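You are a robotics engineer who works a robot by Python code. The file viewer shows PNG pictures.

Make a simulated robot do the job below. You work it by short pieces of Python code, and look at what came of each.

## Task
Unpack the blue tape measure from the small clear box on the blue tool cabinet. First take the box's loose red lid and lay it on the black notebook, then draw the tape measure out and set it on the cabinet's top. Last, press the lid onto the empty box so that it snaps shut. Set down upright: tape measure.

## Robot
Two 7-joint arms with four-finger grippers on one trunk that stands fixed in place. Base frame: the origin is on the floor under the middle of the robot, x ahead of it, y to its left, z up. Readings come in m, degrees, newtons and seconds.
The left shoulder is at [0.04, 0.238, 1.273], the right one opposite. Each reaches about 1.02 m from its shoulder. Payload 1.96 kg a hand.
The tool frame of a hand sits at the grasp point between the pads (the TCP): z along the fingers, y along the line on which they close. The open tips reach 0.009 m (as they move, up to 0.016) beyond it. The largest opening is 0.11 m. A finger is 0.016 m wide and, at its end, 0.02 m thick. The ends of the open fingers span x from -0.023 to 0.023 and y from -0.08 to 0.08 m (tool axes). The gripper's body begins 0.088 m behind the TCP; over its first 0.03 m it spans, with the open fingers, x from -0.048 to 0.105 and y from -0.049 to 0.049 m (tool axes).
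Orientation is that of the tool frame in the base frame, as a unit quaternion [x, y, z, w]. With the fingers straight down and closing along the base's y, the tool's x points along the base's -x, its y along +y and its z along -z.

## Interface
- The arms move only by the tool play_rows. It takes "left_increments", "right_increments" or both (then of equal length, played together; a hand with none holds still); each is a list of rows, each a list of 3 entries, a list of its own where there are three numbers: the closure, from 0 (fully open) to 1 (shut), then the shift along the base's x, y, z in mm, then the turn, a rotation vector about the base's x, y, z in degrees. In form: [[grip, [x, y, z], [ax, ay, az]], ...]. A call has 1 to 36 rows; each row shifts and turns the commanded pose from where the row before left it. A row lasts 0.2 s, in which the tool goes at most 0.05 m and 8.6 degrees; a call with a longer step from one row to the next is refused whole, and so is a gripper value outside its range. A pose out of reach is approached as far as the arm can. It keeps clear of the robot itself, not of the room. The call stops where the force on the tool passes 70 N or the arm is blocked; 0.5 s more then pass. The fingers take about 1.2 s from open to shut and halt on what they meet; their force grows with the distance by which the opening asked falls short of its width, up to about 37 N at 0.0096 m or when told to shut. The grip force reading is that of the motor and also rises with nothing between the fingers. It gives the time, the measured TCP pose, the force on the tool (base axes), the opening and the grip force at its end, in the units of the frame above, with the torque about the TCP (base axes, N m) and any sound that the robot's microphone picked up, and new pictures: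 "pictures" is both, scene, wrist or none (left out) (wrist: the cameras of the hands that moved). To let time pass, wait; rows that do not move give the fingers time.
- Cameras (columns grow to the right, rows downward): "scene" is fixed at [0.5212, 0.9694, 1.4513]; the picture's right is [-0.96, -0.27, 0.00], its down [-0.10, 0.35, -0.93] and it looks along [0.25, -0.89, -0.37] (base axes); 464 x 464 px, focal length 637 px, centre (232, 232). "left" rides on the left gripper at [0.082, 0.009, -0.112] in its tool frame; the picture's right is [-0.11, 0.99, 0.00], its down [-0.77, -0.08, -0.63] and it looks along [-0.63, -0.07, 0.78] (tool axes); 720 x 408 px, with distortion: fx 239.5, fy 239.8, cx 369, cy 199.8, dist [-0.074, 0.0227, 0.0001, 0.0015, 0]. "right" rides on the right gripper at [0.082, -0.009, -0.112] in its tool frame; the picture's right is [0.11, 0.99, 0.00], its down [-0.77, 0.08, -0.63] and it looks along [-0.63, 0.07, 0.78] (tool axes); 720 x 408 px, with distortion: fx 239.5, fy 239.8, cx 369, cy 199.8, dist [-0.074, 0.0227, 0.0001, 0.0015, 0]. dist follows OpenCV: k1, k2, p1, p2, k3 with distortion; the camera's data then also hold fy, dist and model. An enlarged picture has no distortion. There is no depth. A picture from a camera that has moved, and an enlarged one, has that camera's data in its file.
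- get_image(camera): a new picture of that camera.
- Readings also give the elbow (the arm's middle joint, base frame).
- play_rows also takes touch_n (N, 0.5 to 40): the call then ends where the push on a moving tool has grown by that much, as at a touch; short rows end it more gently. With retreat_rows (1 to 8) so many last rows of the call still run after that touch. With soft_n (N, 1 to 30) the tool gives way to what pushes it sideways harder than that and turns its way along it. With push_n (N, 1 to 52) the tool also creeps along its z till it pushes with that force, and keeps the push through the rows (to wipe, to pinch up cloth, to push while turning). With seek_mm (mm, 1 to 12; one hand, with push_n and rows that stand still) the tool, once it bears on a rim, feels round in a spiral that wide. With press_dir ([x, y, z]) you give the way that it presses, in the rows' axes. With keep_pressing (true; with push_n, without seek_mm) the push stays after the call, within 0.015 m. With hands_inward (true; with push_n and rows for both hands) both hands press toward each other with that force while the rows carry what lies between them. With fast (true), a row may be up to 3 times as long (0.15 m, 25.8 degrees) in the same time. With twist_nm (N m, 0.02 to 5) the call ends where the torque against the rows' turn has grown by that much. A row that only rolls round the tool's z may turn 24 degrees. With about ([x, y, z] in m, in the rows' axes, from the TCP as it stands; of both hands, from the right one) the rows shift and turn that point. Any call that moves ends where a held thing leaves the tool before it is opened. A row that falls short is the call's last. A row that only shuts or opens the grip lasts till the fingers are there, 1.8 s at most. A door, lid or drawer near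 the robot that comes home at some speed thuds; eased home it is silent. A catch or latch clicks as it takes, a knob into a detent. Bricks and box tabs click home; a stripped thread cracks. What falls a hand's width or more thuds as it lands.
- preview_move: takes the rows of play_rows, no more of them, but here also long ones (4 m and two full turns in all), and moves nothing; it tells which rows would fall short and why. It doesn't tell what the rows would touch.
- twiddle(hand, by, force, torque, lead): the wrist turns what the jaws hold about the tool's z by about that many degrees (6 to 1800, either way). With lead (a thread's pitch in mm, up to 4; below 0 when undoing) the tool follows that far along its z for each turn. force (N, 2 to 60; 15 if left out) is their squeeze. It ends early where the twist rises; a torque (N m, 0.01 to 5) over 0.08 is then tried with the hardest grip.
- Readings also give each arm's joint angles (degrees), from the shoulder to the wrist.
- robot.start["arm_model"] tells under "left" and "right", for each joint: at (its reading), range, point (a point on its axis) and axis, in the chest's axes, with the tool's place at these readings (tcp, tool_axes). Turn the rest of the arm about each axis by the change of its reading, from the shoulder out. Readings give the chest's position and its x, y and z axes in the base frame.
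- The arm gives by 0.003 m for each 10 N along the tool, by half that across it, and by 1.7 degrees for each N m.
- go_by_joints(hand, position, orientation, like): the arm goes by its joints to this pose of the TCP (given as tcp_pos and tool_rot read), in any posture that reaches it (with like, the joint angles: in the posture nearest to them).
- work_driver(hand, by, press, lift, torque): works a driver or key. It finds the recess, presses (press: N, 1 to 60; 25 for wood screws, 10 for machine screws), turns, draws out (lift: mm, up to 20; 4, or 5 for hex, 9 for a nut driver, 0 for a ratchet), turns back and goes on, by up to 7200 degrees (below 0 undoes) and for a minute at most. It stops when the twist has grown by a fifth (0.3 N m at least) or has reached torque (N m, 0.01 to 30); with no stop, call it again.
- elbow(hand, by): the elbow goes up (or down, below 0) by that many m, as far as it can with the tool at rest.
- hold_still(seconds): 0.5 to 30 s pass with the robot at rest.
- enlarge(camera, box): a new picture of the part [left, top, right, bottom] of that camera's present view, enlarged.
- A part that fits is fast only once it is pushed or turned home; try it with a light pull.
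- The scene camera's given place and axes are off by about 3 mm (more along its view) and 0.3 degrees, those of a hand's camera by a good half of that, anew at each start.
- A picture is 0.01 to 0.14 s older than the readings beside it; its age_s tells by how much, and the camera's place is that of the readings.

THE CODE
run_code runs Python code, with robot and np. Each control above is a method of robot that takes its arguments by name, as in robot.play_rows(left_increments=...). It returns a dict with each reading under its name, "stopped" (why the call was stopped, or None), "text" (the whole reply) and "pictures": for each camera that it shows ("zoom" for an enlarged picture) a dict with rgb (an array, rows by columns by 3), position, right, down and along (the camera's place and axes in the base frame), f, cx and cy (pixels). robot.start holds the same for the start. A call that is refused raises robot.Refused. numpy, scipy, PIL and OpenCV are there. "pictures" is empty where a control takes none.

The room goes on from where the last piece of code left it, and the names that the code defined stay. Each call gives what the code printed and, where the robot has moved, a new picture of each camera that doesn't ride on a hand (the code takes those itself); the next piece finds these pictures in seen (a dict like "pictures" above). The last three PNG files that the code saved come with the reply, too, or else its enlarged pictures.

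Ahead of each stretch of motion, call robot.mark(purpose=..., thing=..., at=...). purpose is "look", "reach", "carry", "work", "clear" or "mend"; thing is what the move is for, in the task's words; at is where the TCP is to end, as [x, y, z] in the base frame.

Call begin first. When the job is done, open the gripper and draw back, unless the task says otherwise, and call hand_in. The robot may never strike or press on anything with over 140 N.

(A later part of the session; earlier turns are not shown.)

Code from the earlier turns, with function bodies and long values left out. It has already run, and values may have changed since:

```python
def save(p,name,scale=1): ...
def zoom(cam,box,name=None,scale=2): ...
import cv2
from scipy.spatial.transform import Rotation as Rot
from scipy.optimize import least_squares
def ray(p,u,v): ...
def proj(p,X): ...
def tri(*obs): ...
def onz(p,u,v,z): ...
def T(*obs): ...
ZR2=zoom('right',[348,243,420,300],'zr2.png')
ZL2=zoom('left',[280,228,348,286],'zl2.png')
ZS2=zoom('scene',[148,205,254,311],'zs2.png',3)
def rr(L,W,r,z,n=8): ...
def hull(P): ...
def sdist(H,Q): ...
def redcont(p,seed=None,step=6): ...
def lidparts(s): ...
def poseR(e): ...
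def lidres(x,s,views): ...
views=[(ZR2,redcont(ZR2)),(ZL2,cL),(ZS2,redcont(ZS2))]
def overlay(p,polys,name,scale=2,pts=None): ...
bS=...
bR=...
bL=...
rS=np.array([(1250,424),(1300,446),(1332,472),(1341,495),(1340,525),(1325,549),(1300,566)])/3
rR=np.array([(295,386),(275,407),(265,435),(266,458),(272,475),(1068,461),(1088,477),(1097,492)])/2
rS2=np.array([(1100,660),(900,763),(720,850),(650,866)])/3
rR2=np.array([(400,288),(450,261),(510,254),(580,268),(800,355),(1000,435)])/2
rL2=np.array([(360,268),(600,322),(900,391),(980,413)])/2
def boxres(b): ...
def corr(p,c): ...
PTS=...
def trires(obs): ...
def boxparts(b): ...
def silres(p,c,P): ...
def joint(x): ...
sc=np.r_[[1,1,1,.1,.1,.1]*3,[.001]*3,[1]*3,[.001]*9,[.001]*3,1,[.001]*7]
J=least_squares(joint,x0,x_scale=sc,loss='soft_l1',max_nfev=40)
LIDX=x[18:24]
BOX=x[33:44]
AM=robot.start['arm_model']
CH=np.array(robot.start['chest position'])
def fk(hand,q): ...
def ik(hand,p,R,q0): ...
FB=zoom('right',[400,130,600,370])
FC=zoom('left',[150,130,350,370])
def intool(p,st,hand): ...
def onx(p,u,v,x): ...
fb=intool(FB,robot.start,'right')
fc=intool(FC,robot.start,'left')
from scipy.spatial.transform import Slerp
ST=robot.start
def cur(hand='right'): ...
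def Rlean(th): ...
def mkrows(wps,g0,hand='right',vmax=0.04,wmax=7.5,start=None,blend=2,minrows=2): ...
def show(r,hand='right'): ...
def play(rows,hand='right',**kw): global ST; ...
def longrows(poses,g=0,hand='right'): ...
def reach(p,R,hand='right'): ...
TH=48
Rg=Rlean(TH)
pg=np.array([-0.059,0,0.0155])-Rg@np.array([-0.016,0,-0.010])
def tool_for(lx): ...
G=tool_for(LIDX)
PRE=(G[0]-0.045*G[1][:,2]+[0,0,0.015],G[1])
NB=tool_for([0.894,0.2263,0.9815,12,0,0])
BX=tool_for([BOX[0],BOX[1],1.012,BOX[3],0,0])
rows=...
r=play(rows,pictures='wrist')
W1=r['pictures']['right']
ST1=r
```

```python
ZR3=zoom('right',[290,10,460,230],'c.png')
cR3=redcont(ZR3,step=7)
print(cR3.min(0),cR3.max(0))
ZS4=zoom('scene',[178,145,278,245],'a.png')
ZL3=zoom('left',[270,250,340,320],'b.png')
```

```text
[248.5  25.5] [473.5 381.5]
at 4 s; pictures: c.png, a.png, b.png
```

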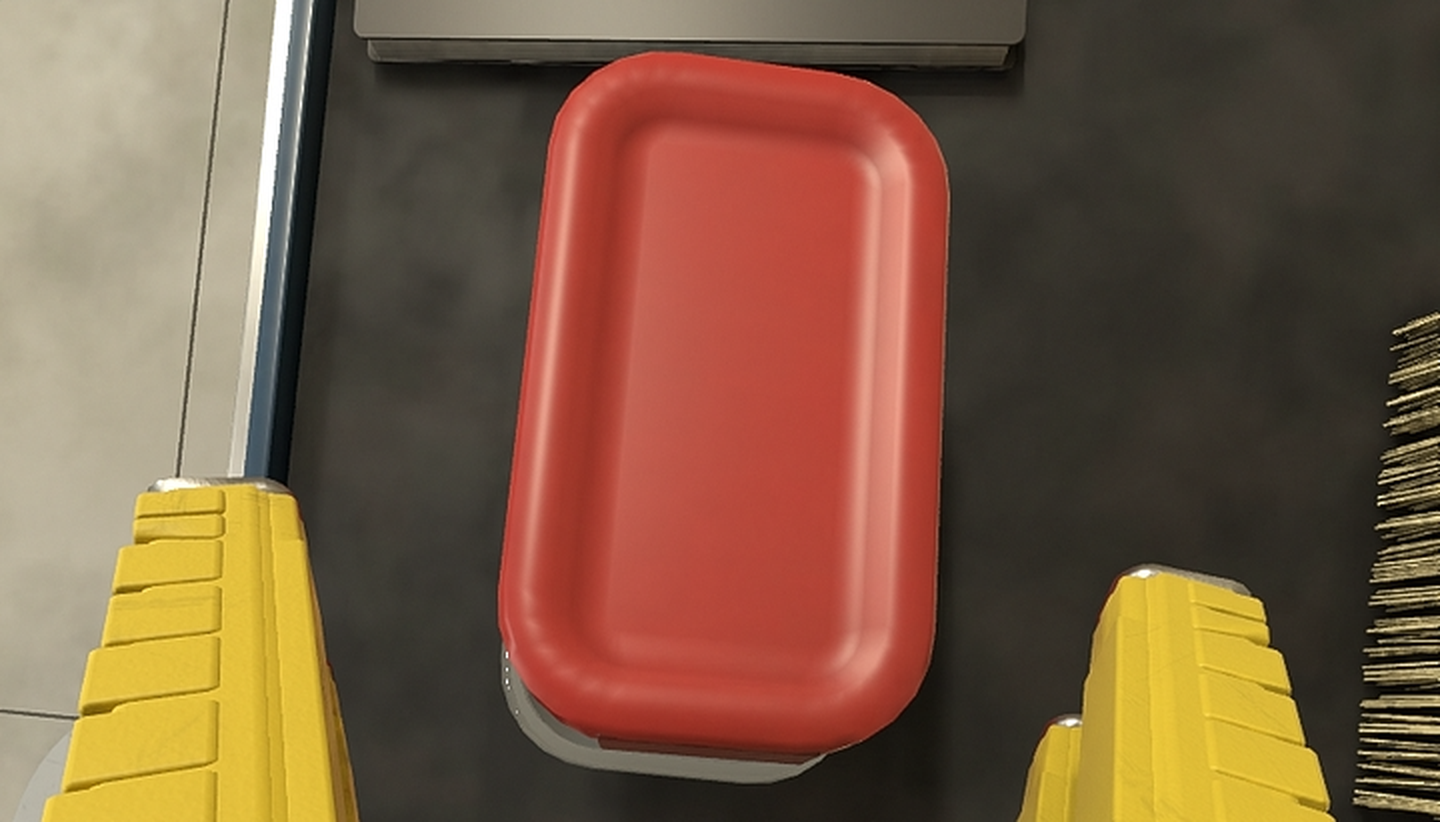

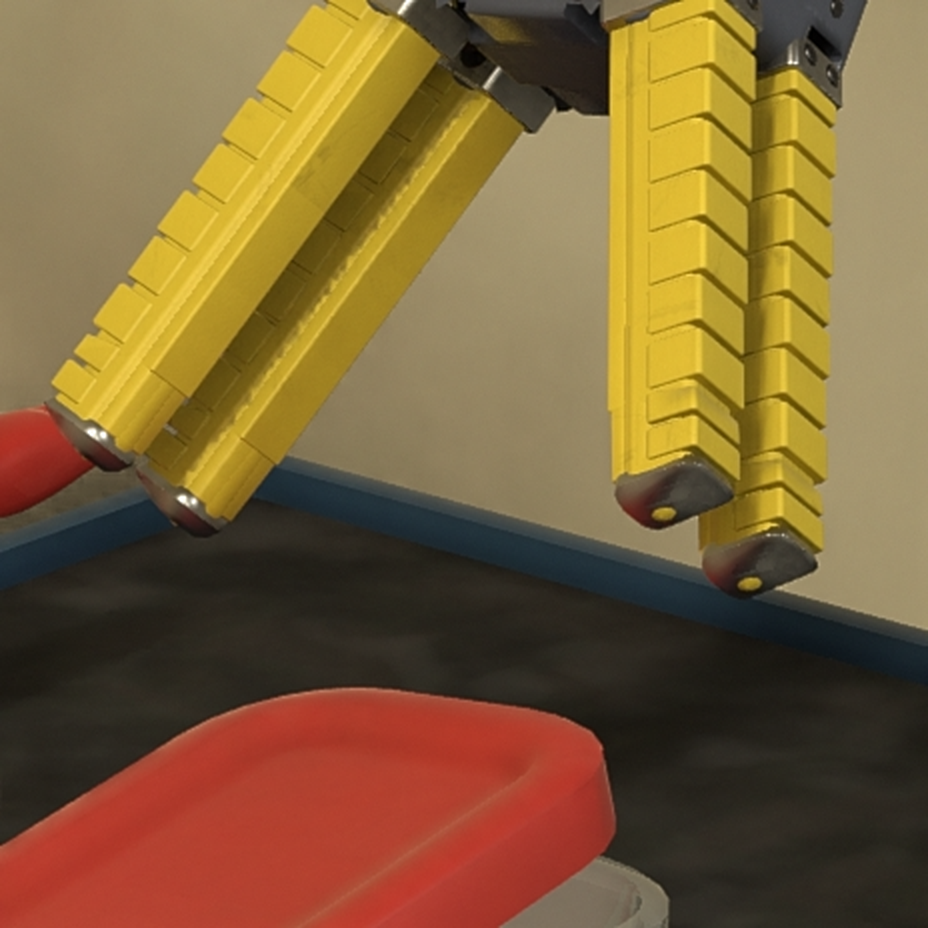

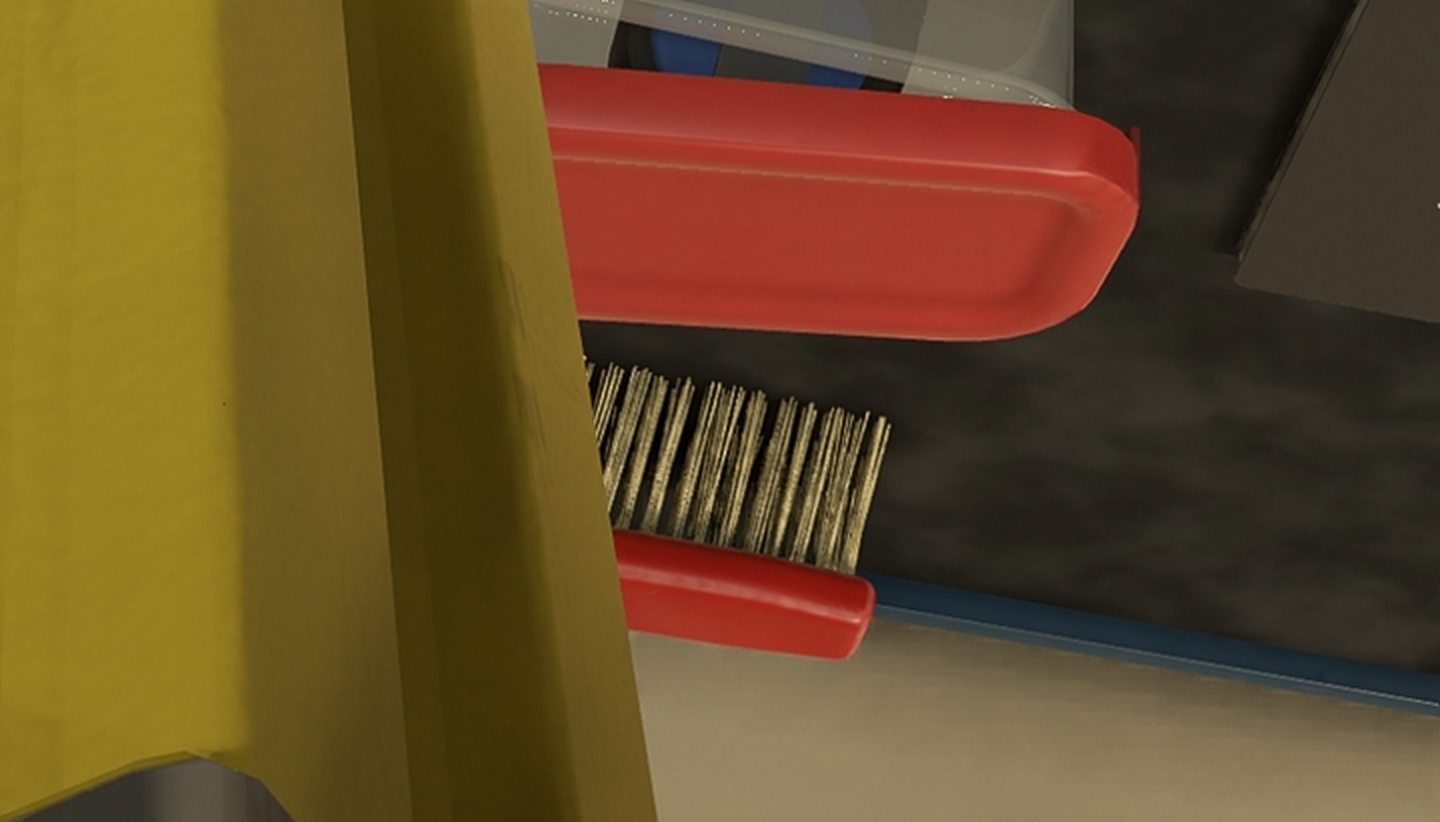

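```python
rR3=np.array([(500,670),(505,705),(525,740),(555,762),(590,770),(680,778),(760,783),(795,778),(815,765)])/2
PTS[0].append(('R',ZR3,1026,46));PTS[2].append(('R',ZR3,354,38))
def joint(x):
    C={'S':x[0:6],'L':x[6:12],'R':x[12:18]};lx=x[18:24];ls=x[24:33];b=x[33:44]
    s,l,r_,r3=corr(ZS2,C['S']),corr(ZL2,C['L']),corr(ZR2,C['R']),corr(ZR3,C['R'])
    o=[C['S']/[3,3,5,.3,.3,.3],C['L']/[1.7,1.7,2,.17,.17,.17],C['R']/[1.7,1.7,2,.17,.17,.17]]
    o.append(lidres(lx,ls,[(r_,views[0][1]),(l,views[1][1]),(s,views[2][1]),(r3,cR3)])/0.8)
    body,rim=boxparts(b)
    for p,c,P in[(s,bS,body),(r_,bR,body),(l,bL,body),(s,rS,rim),(r_,rR,rim),(s,rS2,rim),(r_,rR2,rim),(l,rL2,rim),(r3,rR3,rim)]: o.append(silres(p,c,P)/0.5)
    zs=[]
    for P in PTS:
        X,e=trires([(corr(p,C[k]),u/2,v/2) for k,p,u,v in P]);o.append(e/0.5);zs.append(X[2])
    o.append((np.array(zs[:5])-np.mean(zs[:5]))/0.0005)
    o.append([(ls[4]-.004)/.002,(ls[5]-.002)/.002,(b[10]-.004)/.002])
    return np.concatenate(o)
J=least_squares(joint,J.x,x_scale=sc,loss='soft_l1',max_nfev=40)
x=J.x;print(x[:18].round(2));print('lid',x[18:24].round(4),x[24:33].round(4));print('box',x[33:].round(4),np.std(J.fun))
CC={'S':x[0:6],'L':x[6:12],'R':x[12:18]};LIDX=x[18:24];LIDS=x[24:33];BOX=x[33:44]
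for P in PTS: print(trires([(corr(p,CC[k]),u/2,v/2) for k,p,u,v in P])[0].round(4))
a=intool(corr(ZR3,CC['R']),ST,'right');s=intool(corr(ZS4,CC['S']),ST,'right')
print(a['position'],intool(ZR3,ST,'right')['position'])
print('sym',onx(a,224,493,.023),onx(a,1191,586,.023),onx(a,222,588,.023),onx(a,1204,683,.023))
print('step',onx(s,150/2,370/2,.021),onx(s,277/2,463/2,-.021),'dots',onx(s,663/2,514/2,.015),onx(s,749/2,584/2,-.015))
print('sym',onx(a,224/2,493/2,.023),onx(a,1191/2,586/2,.023),onx(a,222/2,588/2,.023),onx(a,1204/2,683/2,.023),onx(a,303/2,540/2,.021))
```

```text
[-0.19 -3.12  1.33 -0.06 -0.27 -0.42 -0.65  2.97  1.06  0.02 -0.01  0.03 -0.89  0.02  1.98 -0.2   0.05 -0.04]
lid [ 0.8545  0.019   1.024  68.2185  7.8992  7.0876] [ 0.1692  0.0976  0.0297  0.0156  0.0042  0.0016  0.052   0.01   -0.0001]
box [ 0.8441  0.0123  0.9606 66.5602  0.1425  0.071   0.0182  0.0611  0.0066  0.0039  0.0035] 0.5097104808475047
[0.9788 0.1142 0.9733]
[1.0316 0.2525 0.9744]
[0.784  0.1905 0.9732]
[0.8379 0.3283 0.9736]
[0.9645 0.2266 0.9751]
[0.8217 0.0099 0.9815]
[0.8305 0.03   0.9816]
[ 0.08246188 -0.01179005 -0.11276789] [ 0.08380931 -0.01103959 -0.114295  ]
sym [ 0.023  -0.0246 -0.075 ] [ 0.023   0.1358 -0.0816] [ 0.023  -0.0218 -0.0887] [ 0.023   0.1135 -0.0954]
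step [ 0.021   0.0561 -0.0103] [-0.021   0.0558 -0.0107] dots [ 0.015  -0.0719  0.006 ] [-0.015  -0.0719  0.006 ]
sym [ 0.023  -0.0726  0.0009] [0.023  0.0704 0.0011] [ 0.023  -0.0629 -0.0232] [ 0.023   0.06   -0.0248] [ 0.021  -0.0595 -0.0066]
at 4 s; pictures: none, as the robot has not moved
```

```python
pg=np.array([-0.058,0,0.0155])-Rg@np.array([-0.016,0,-0.013])
G=tool_for(LIDX)
p0,R0_=cur();p0=p0+R0_@np.array([0.0003,-0.001,-0.0005])
rows=mkrows([(G[0],G[1],0)],0,vmax=0.014,start=(p0,R0_))
print(G[0],len(rows))
robot.mark(purpose='reach',thing='red lid',at=G[0].round(4).tolist())
r=play(rows,pictures='wrist');save(r['pictures']['right'],'a.png',2)
print(intool(r['pictures']['right'],ST,'right')['position'])
ZS5=zoom('scene',[145,180,275,310],'b.png')
```

```text
[ 0.84375499 -0.01409038  1.04751622] 7
t 6.0 stopped None 
 tcp_pos: [0.8438, -0.0125, 1.0467] 
 tool_rot: [0.794, 0.499, 0.254, -0.237] 
 force: [-0.3, -0.5, 0.4] 
 ft_torque: [-0.01, 0.05, 0.0] 
 gripper_width: 0.1098 
 finger_force: 0.0 
 joint angles: [77.4, 5.9, -54.0, 33.8, -118.2, 87.3, -71.1] 
 elbow: [0.4761, -0.2588, 1.1939]
right joints allow a turn about the tool's z of [250.0, -100.0]
[ 0.08234206 -0.00993445 -0.11480397]
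at 6 s; pictures: scene, a.png, b.png
```

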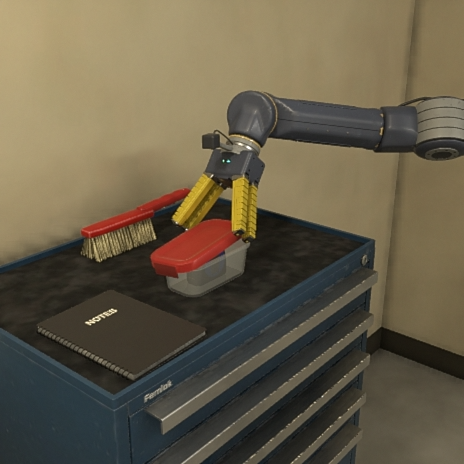

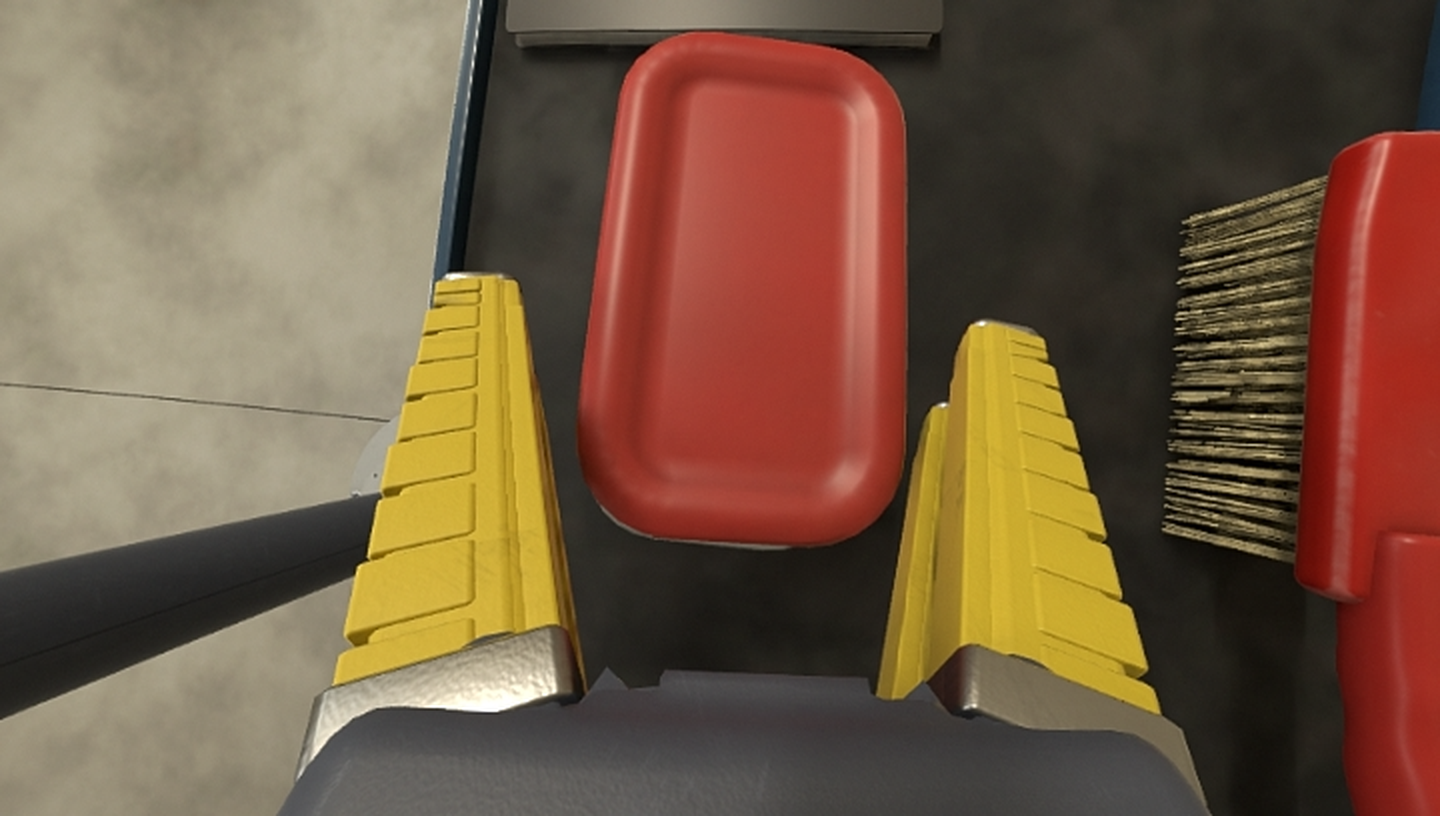

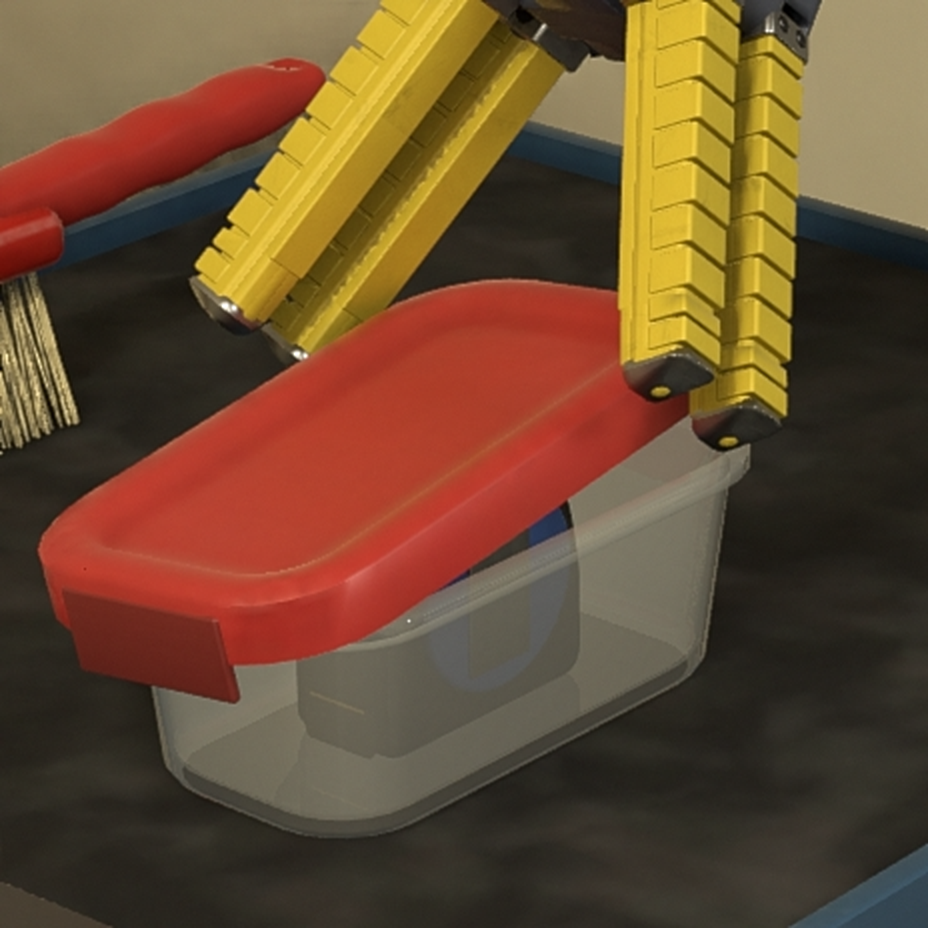

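```python
CT=intool(corr(ZR3,CC['R']),ST1,'right');CT={k:np.array(CT[k]) for k in('position','right','down','along')};CT['position']=np.array([0.0822,-0.0107,-0.1124])
def ct(p): q=dict(p);q.update(CT);return q
def tool_from_cam(p):
    q=corr(p,CC['R']);A=np.array([q['right'],q['down'],q['along']]).T;B=np.array([CT['right'],CT['down'],CT['along']]).T
    R=A@B.T;return q['position']-R@CT['position'],R
def redcont2(p,step=5,margin=6,near=None):
    a=p['rgb'].astype(float)
    m=((a[...,0]>1.7*a[...,1])&(a[...,0]>40)).astype('uint8')
    m=cv2.morphologyEx(m,cv2.MORPH_CLOSE,np.ones((3,3)));m=cv2.morphologyEx(m,cv2.MORPH_OPEN,np.ones((3,3)))
    cs,_=cv2.findContours(m,cv2.RETR_EXTERNAL,cv2.CHAIN_APPROX_NONE)
    if near is None: c=max(cs,key=cv2.contourArea)
    else: c=max(cs,key=lambda c:cv2.pointPolygonTest(c,tuple(map(float,near)),True))
    c=c[:,0,:]
    y=((a[...,1]>2.2*a[...,2])&(a[...,0]<1.6*a[...,1])&(a[...,1]>45)).astype('uint8');y=cv2.morphologyEx(y,cv2.MORPH_OPEN,np.ones((3,3)));y=cv2.dilate(y,np.ones((2*margin+1,)*2))
    H,W=m.shape;ok=(y[c[:,1],c[:,0]]==0)&(c[:,0]>1)&(c[:,1]>1)&(c[:,0]<W-2)&(c[:,1]<H-2)
    return c[ok][::step]+0.5
def fitlid(vs,x0):
    f=least_squares(lambda x:lidres(x,LIDS,vs),x0,x_scale=[.001]*3+[1]*3,loss='cauchy',f_scale=0.5);return f.x,np.median(np.abs(f.fun)).round(3)
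# lid in a frame that is the tool frame leaned back by TH (so it reads as level)
def lid_in_hand(name=None,x0=None):
    z=zoom('right',[260,0,490,300],name);q=ct(z)
    for k in('position','right','down','along'):q[k]=Rg@q[k]
    if x0 is None:x0=np.r_[-pg,0,0,0]
    x,e=fitlid([(q,redcont2(z,near=proj(q,x0[:3])[0]))],x0);print('lid in hand',x.round(4),e);return x,z
print(-pg);LH0,_=lid_in_hand()
robot.mark(purpose='reach',thing='red lid',at=G[0].round(4).tolist())
Z3=[0,0,0]
r=play([[0.1,Z3,Z3],[0.2,Z3,Z3],[0.2,Z3,Z3]])
LH,_=lid_in_hand('a.png')
ZS5=zoom('scene',[145,180,275,310],'b.png')
```

```text
[ 0.03763303 -0.         -0.01869162]
lid in hand [ 0.0371 -0.0012 -0.0186  0.5164 -0.068  -0.2647] 0.203
t 7.6 stopped None 
 tcp_pos: [0.8459, -0.0121, 1.0475] 
 tool_rot: [0.794, 0.499, 0.254, -0.237] 
 force: [0.8, 0.1, 0.8] 
 ft_torque: [-0.02, 0.02, 0.02] 
 gripper_width: 0.0995 
 finger_force: 30.7 
 joint angles: [77.5, 5.6, -54.0, 33.2, -118.2, 87.3, -71.4] 
 elbow: [0.4758, -0.256, 1.1991]
right joints allow a turn about the tool's z of [250.0, -100.0]
lid in hand [ 0.0359  0.0006 -0.0186  0.0804 -0.0372 -0.3521] 0.166
at 8 s; pictures: scene, a.png, b.png
```

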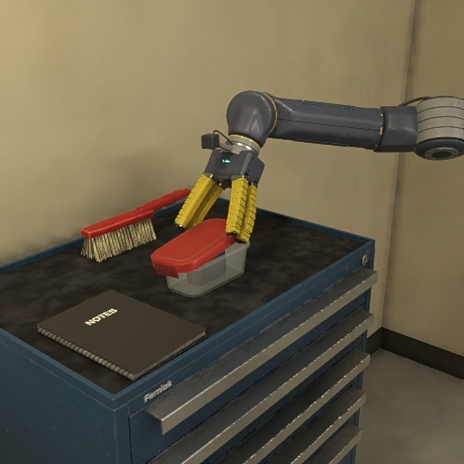

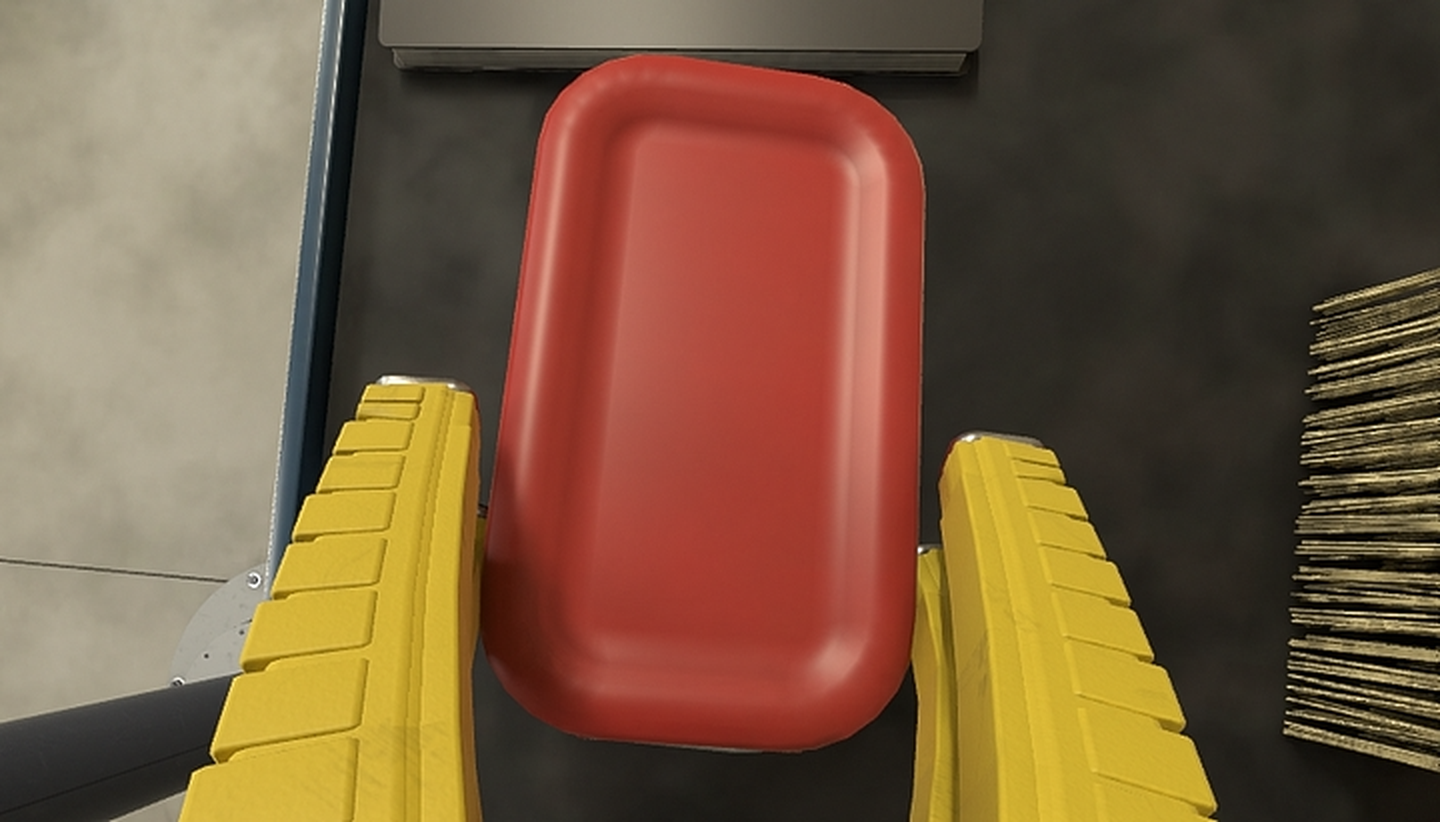

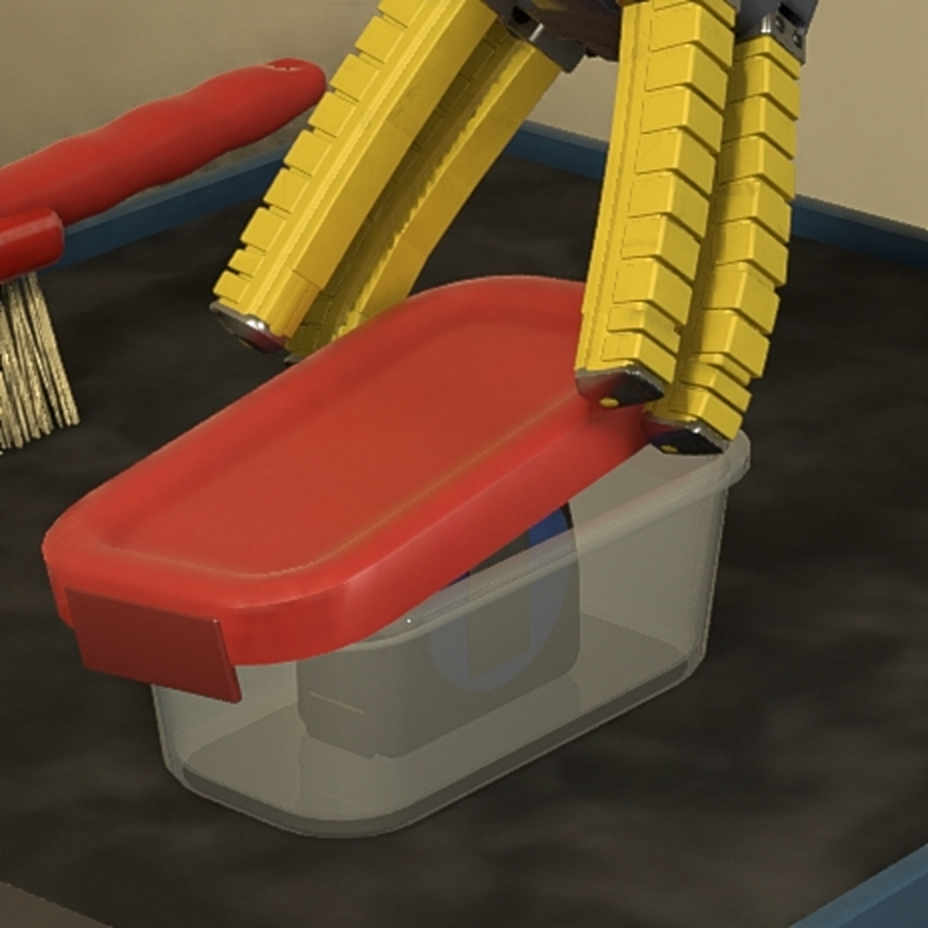

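```python
def tool_for(lx,lh=None):
    if lh is None: lh=np.r_[-pg,0,0,0]
    Rl=poseR(lx[3:]);Rh=Rl@poseR(lh[3:]).T
    return np.array(lx[:3])-Rh@lh[:3],Rh@Rg
NB=tool_for([0.896,0.226,0.984,13,0,0],LH)
robot.mark(purpose='carry',thing='red lid',at=NB[0].round(4).tolist())
p0,R0_=cur()
UP=tool_for([0.859,0.035,1.078,62,0,0],LH)
rows=mkrows([(p0+[0,0,0.02],R0_,0.2,0.014),(UP[0],UP[1],0.2)],0.2,vmax=0.02,wmax=6)
r=play(rows)
LH,_=lid_in_hand('a.png')
ZS6=zoom('scene',[125,160,275,310],'b.png')
```

```text
t 9.4 stopped None 
 tcp_pos: [0.8407, 0.0022, 1.0969] 
 tool_rot: [0.784, 0.469, 0.348, -0.211] 
 force: [0.5, 0.3, 0.6] 
 ft_torque: [0.01, 0.02, -0.01] 
 gripper_width: 0.0995 
 finger_force: 29.9 
 joint angles: [72.5, 11.4, -49.3, 55.6, -124.7, 78.2, -53.5] 
 elbow: [0.4652, -0.2992, 1.1629]
right joints allow a turn about the tool's z of [240.0, -120.0]
lid in hand [ 0.0359  0.0006 -0.0188 -0.071   0.038  -0.7383] 0.203
at 9 s; pictures: scene, a.png, b.png
```

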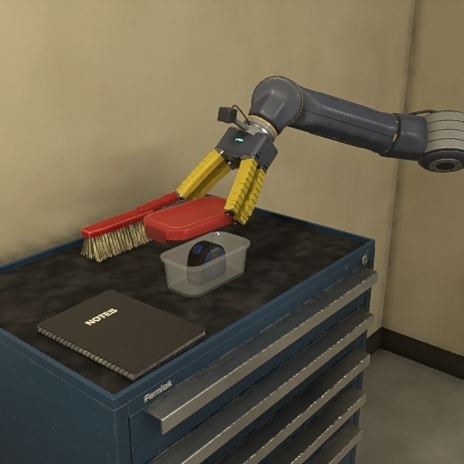

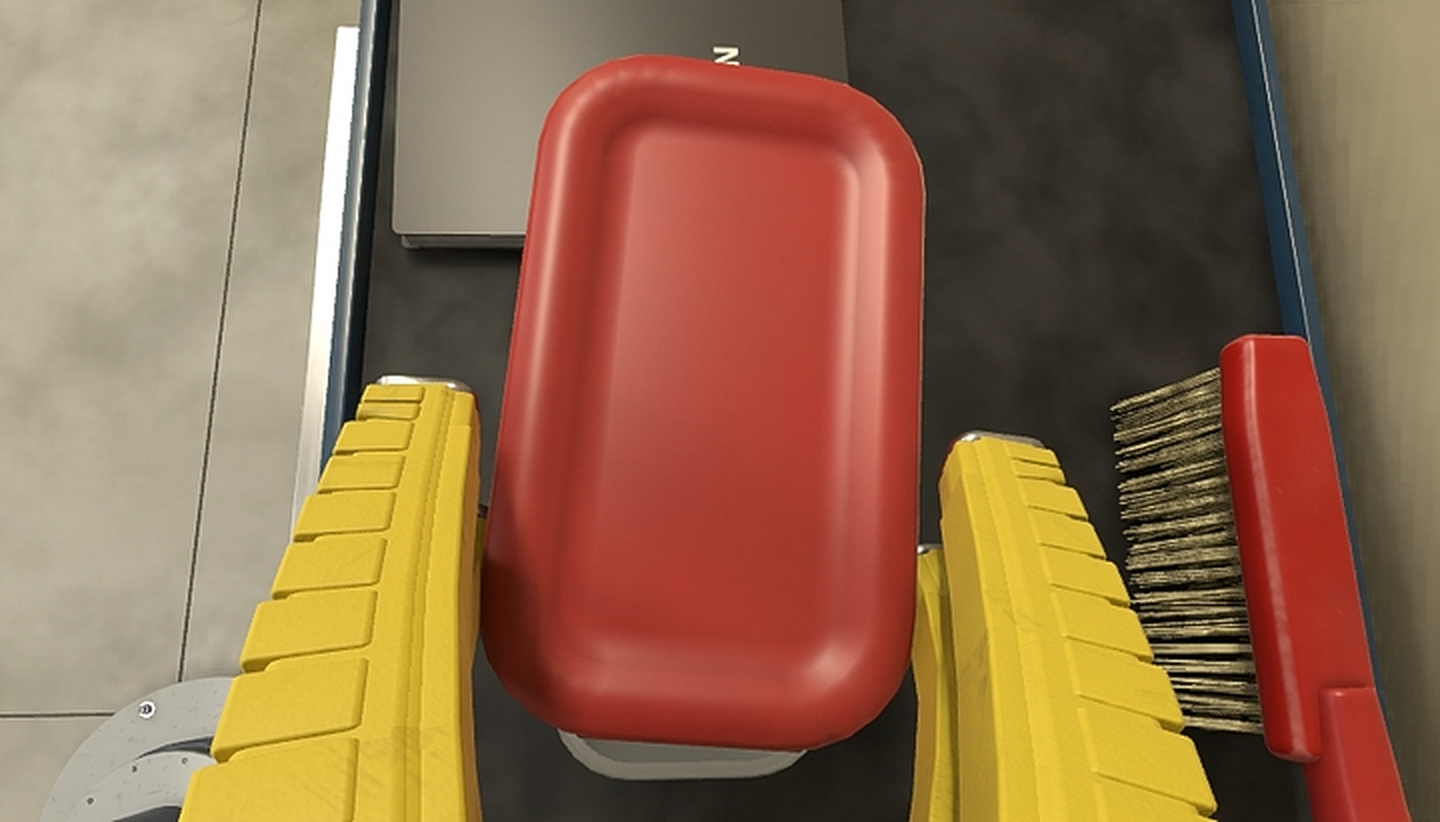

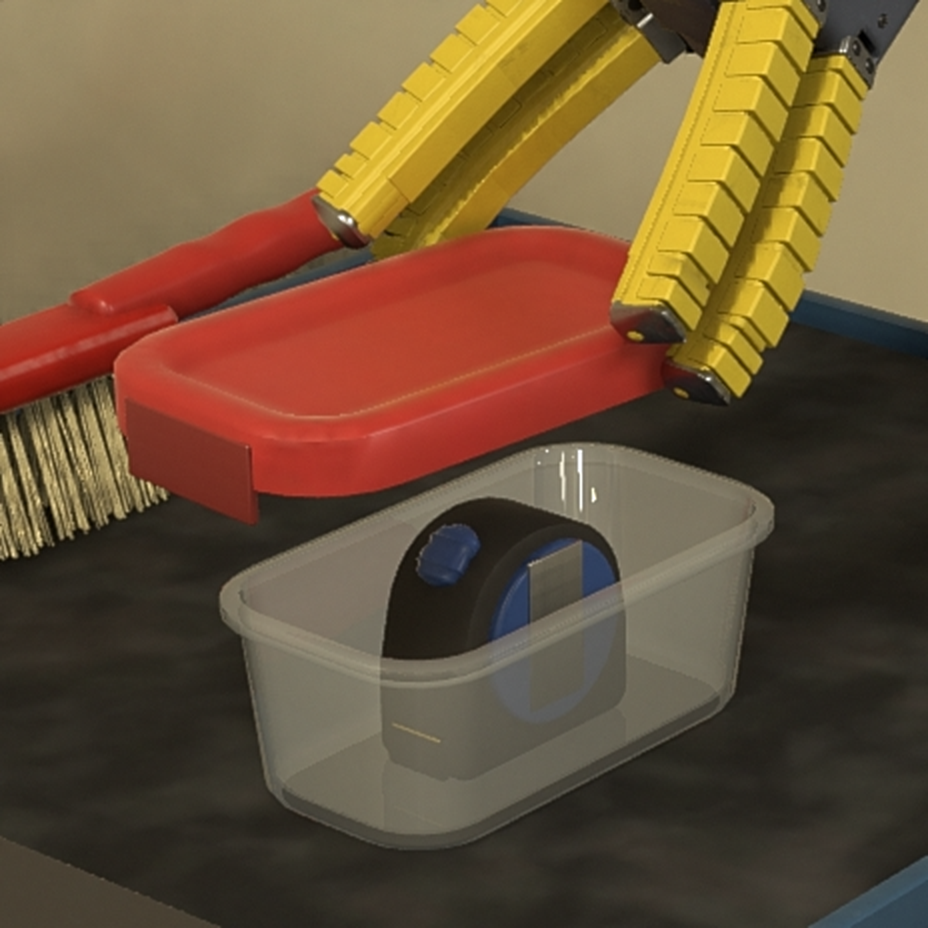

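```python
NBL=np.array([0.895,0.2265,0.9837,14,0,0])
NB=tool_for(NBL,LH)
M1=tool_for([0.885,0.195,1.07,23,0,0],LH)
rows=mkrows([(*M1,0.2),(NB[0]+[0,0,0.035],NB[1],0.2,0.028),(NB[0]+[0,0,0.008],NB[1],0.2,0.018)],0.2,vmax=0.035,wmax=7.5)
print([reach(*w) for w in mkrows.poses],reach(*NB))
t=robot.preview_move(right_increments=rows+[[0.2,[0,0,-10],Z3]])['text'];print(t)
if t.startswith('every'):
    robot.mark(purpose='carry',thing='red lid',at=NB[0].round(4).tolist())
    r=play(rows)
    LH,zz=lid_in_hand('a.png')
    ZS7=zoom('scene',[30,220,220,410],'b.png')
    ZL7=zoom('left',[335,220,445,320],'c.png')
    print(NB[0],tool_from_cam(zz)[0])
```

```text
[np.float64(0.7248), np.float64(0.7187), np.float64(0.7152), np.float64(0.7176), np.float64(0.7265), np.float64(0.7407), np.float64(0.7563), np.float64(0.7707), np.float64(0.7801), np.float64(0.7829), np.float64(0.7835)] 0.7847
every row is in reach
t 12.0 stopped None 
 tcp_pos: [0.8609, 0.2167, 1.0095] 
 tool_rot: [0.906, 0.113, 0.404, -0.057] 
 force: [0.5, 0.9, -0.1] 
 ft_torque: [0.0, 0.0, 0.01] 
 gripper_width: 0.0995 
 finger_force: 29.9 
 joint angles: [80.2, -21.4, -89.2, 23.7, -144.0, 51.9, 33.2] 
 elbow: [0.4339, -0.045, 1.2035]
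right joints allow a turn about the tool's z of [140.0, -210.0]
lid in hand [ 0.0355  0.0005 -0.0186  0.109  -0.0162  0.2745] 0.185
[0.86031717 0.21697891 1.00251001] [0.86156397 0.21618311 1.00705919]
at 12 s; pictures: scene, a.png, b.png, c.png
```

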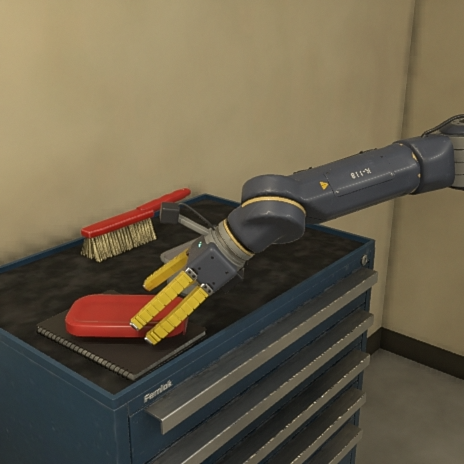

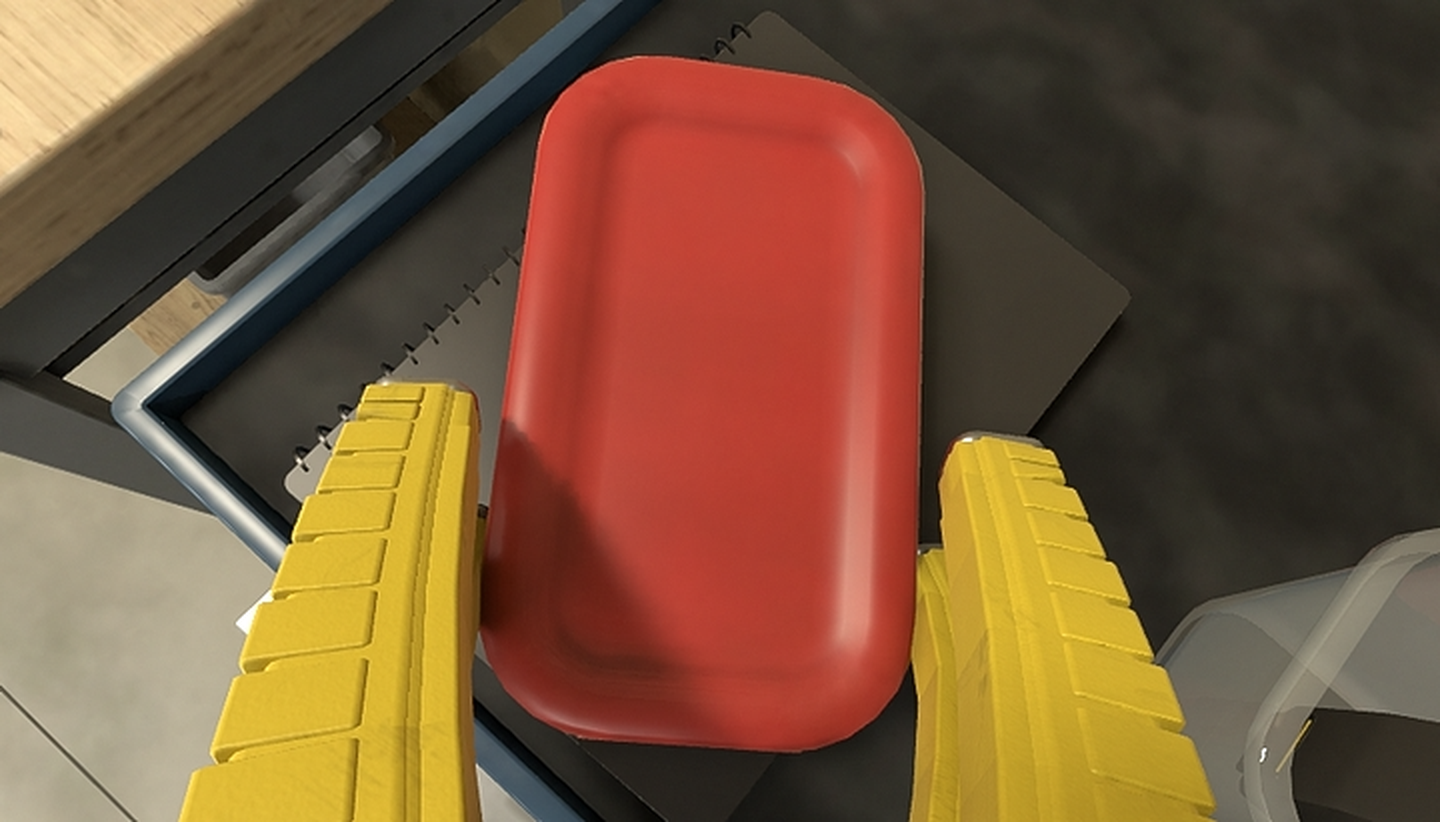

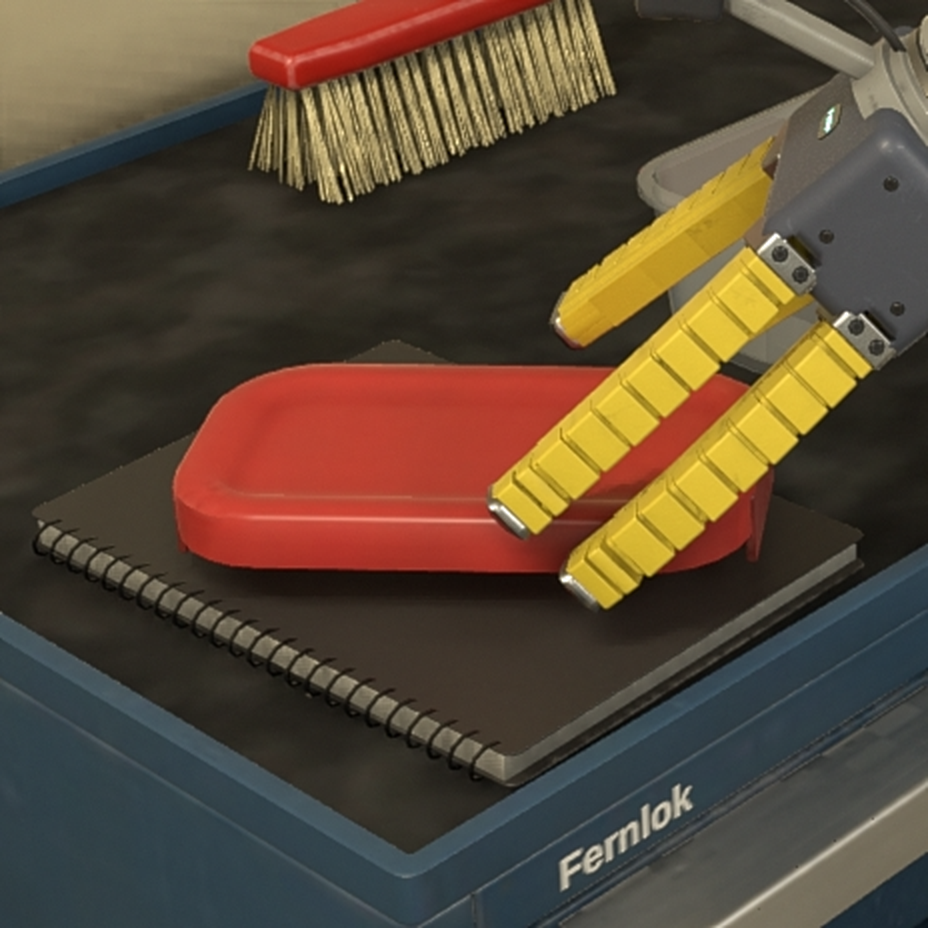

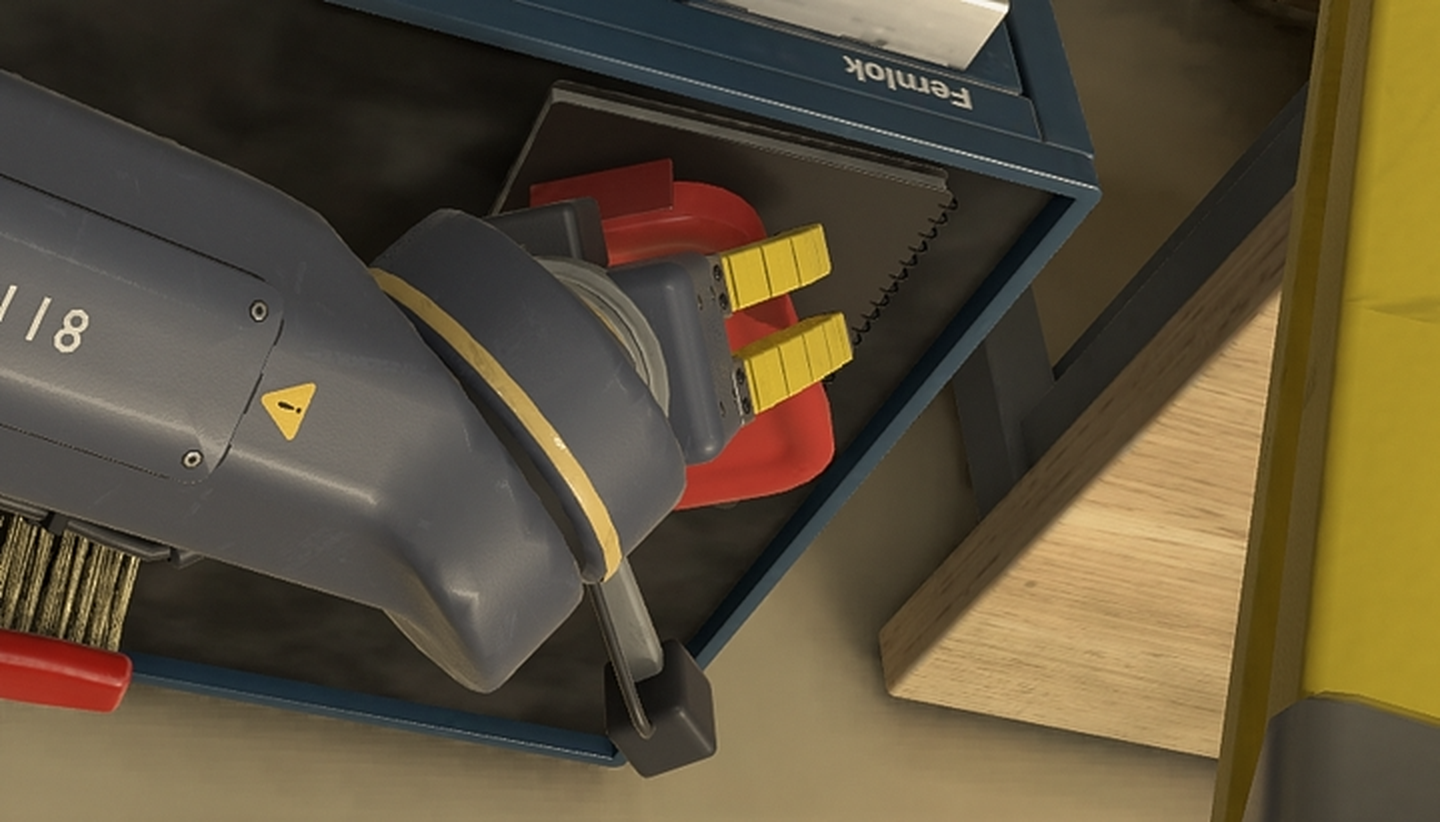

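```python
r=play([[0.2,[0,0,-2],Z3]]*2+[[0.2,[0,0,-1.2],Z3]]*6,touch_n=2.5)
LH2,zz=lid_in_hand('a.png')
ZS7=zoom('scene',[50,255,200,385],'b.png')
print(tool_from_cam(zz)[0])
```

```text
t 13.9 stopped stopped in row 7 (right hand): the force on the tool changed by as much as was asked; the commanded pose now lies on the row's line, as far along as the tool got 
 tcp_pos: [0.8605, 0.2181, 1.0037] 
 tool_rot: [0.906, 0.112, 0.404, -0.055] 
 force: [0.1, 0.2, -0.3] 
 ft_torque: [0.01, -0.05, -0.02] 
 gripper_width: 0.0995 
 finger_force: 29.9 
 joint angles: [79.6, -22.5, -88.7, 21.0, -143.3, 50.4, 32.1] 
 elbow: [0.4307, -0.0367, 1.2019]
right joints allow a turn about the tool's z of [140.0, -210.0]
stopped in row 7 (right hand) the force on the tool changed by as much as was asked; the commanded pose now lies on the row's line, as far along as the tool got
lid in hand [ 0.0357  0.0005 -0.0184  0.0837 -0.4836  0.0505] 0.188
[0.86164558 0.21686343 1.00199863]
at 14 s; pictures: scene, a.png, b.png
```

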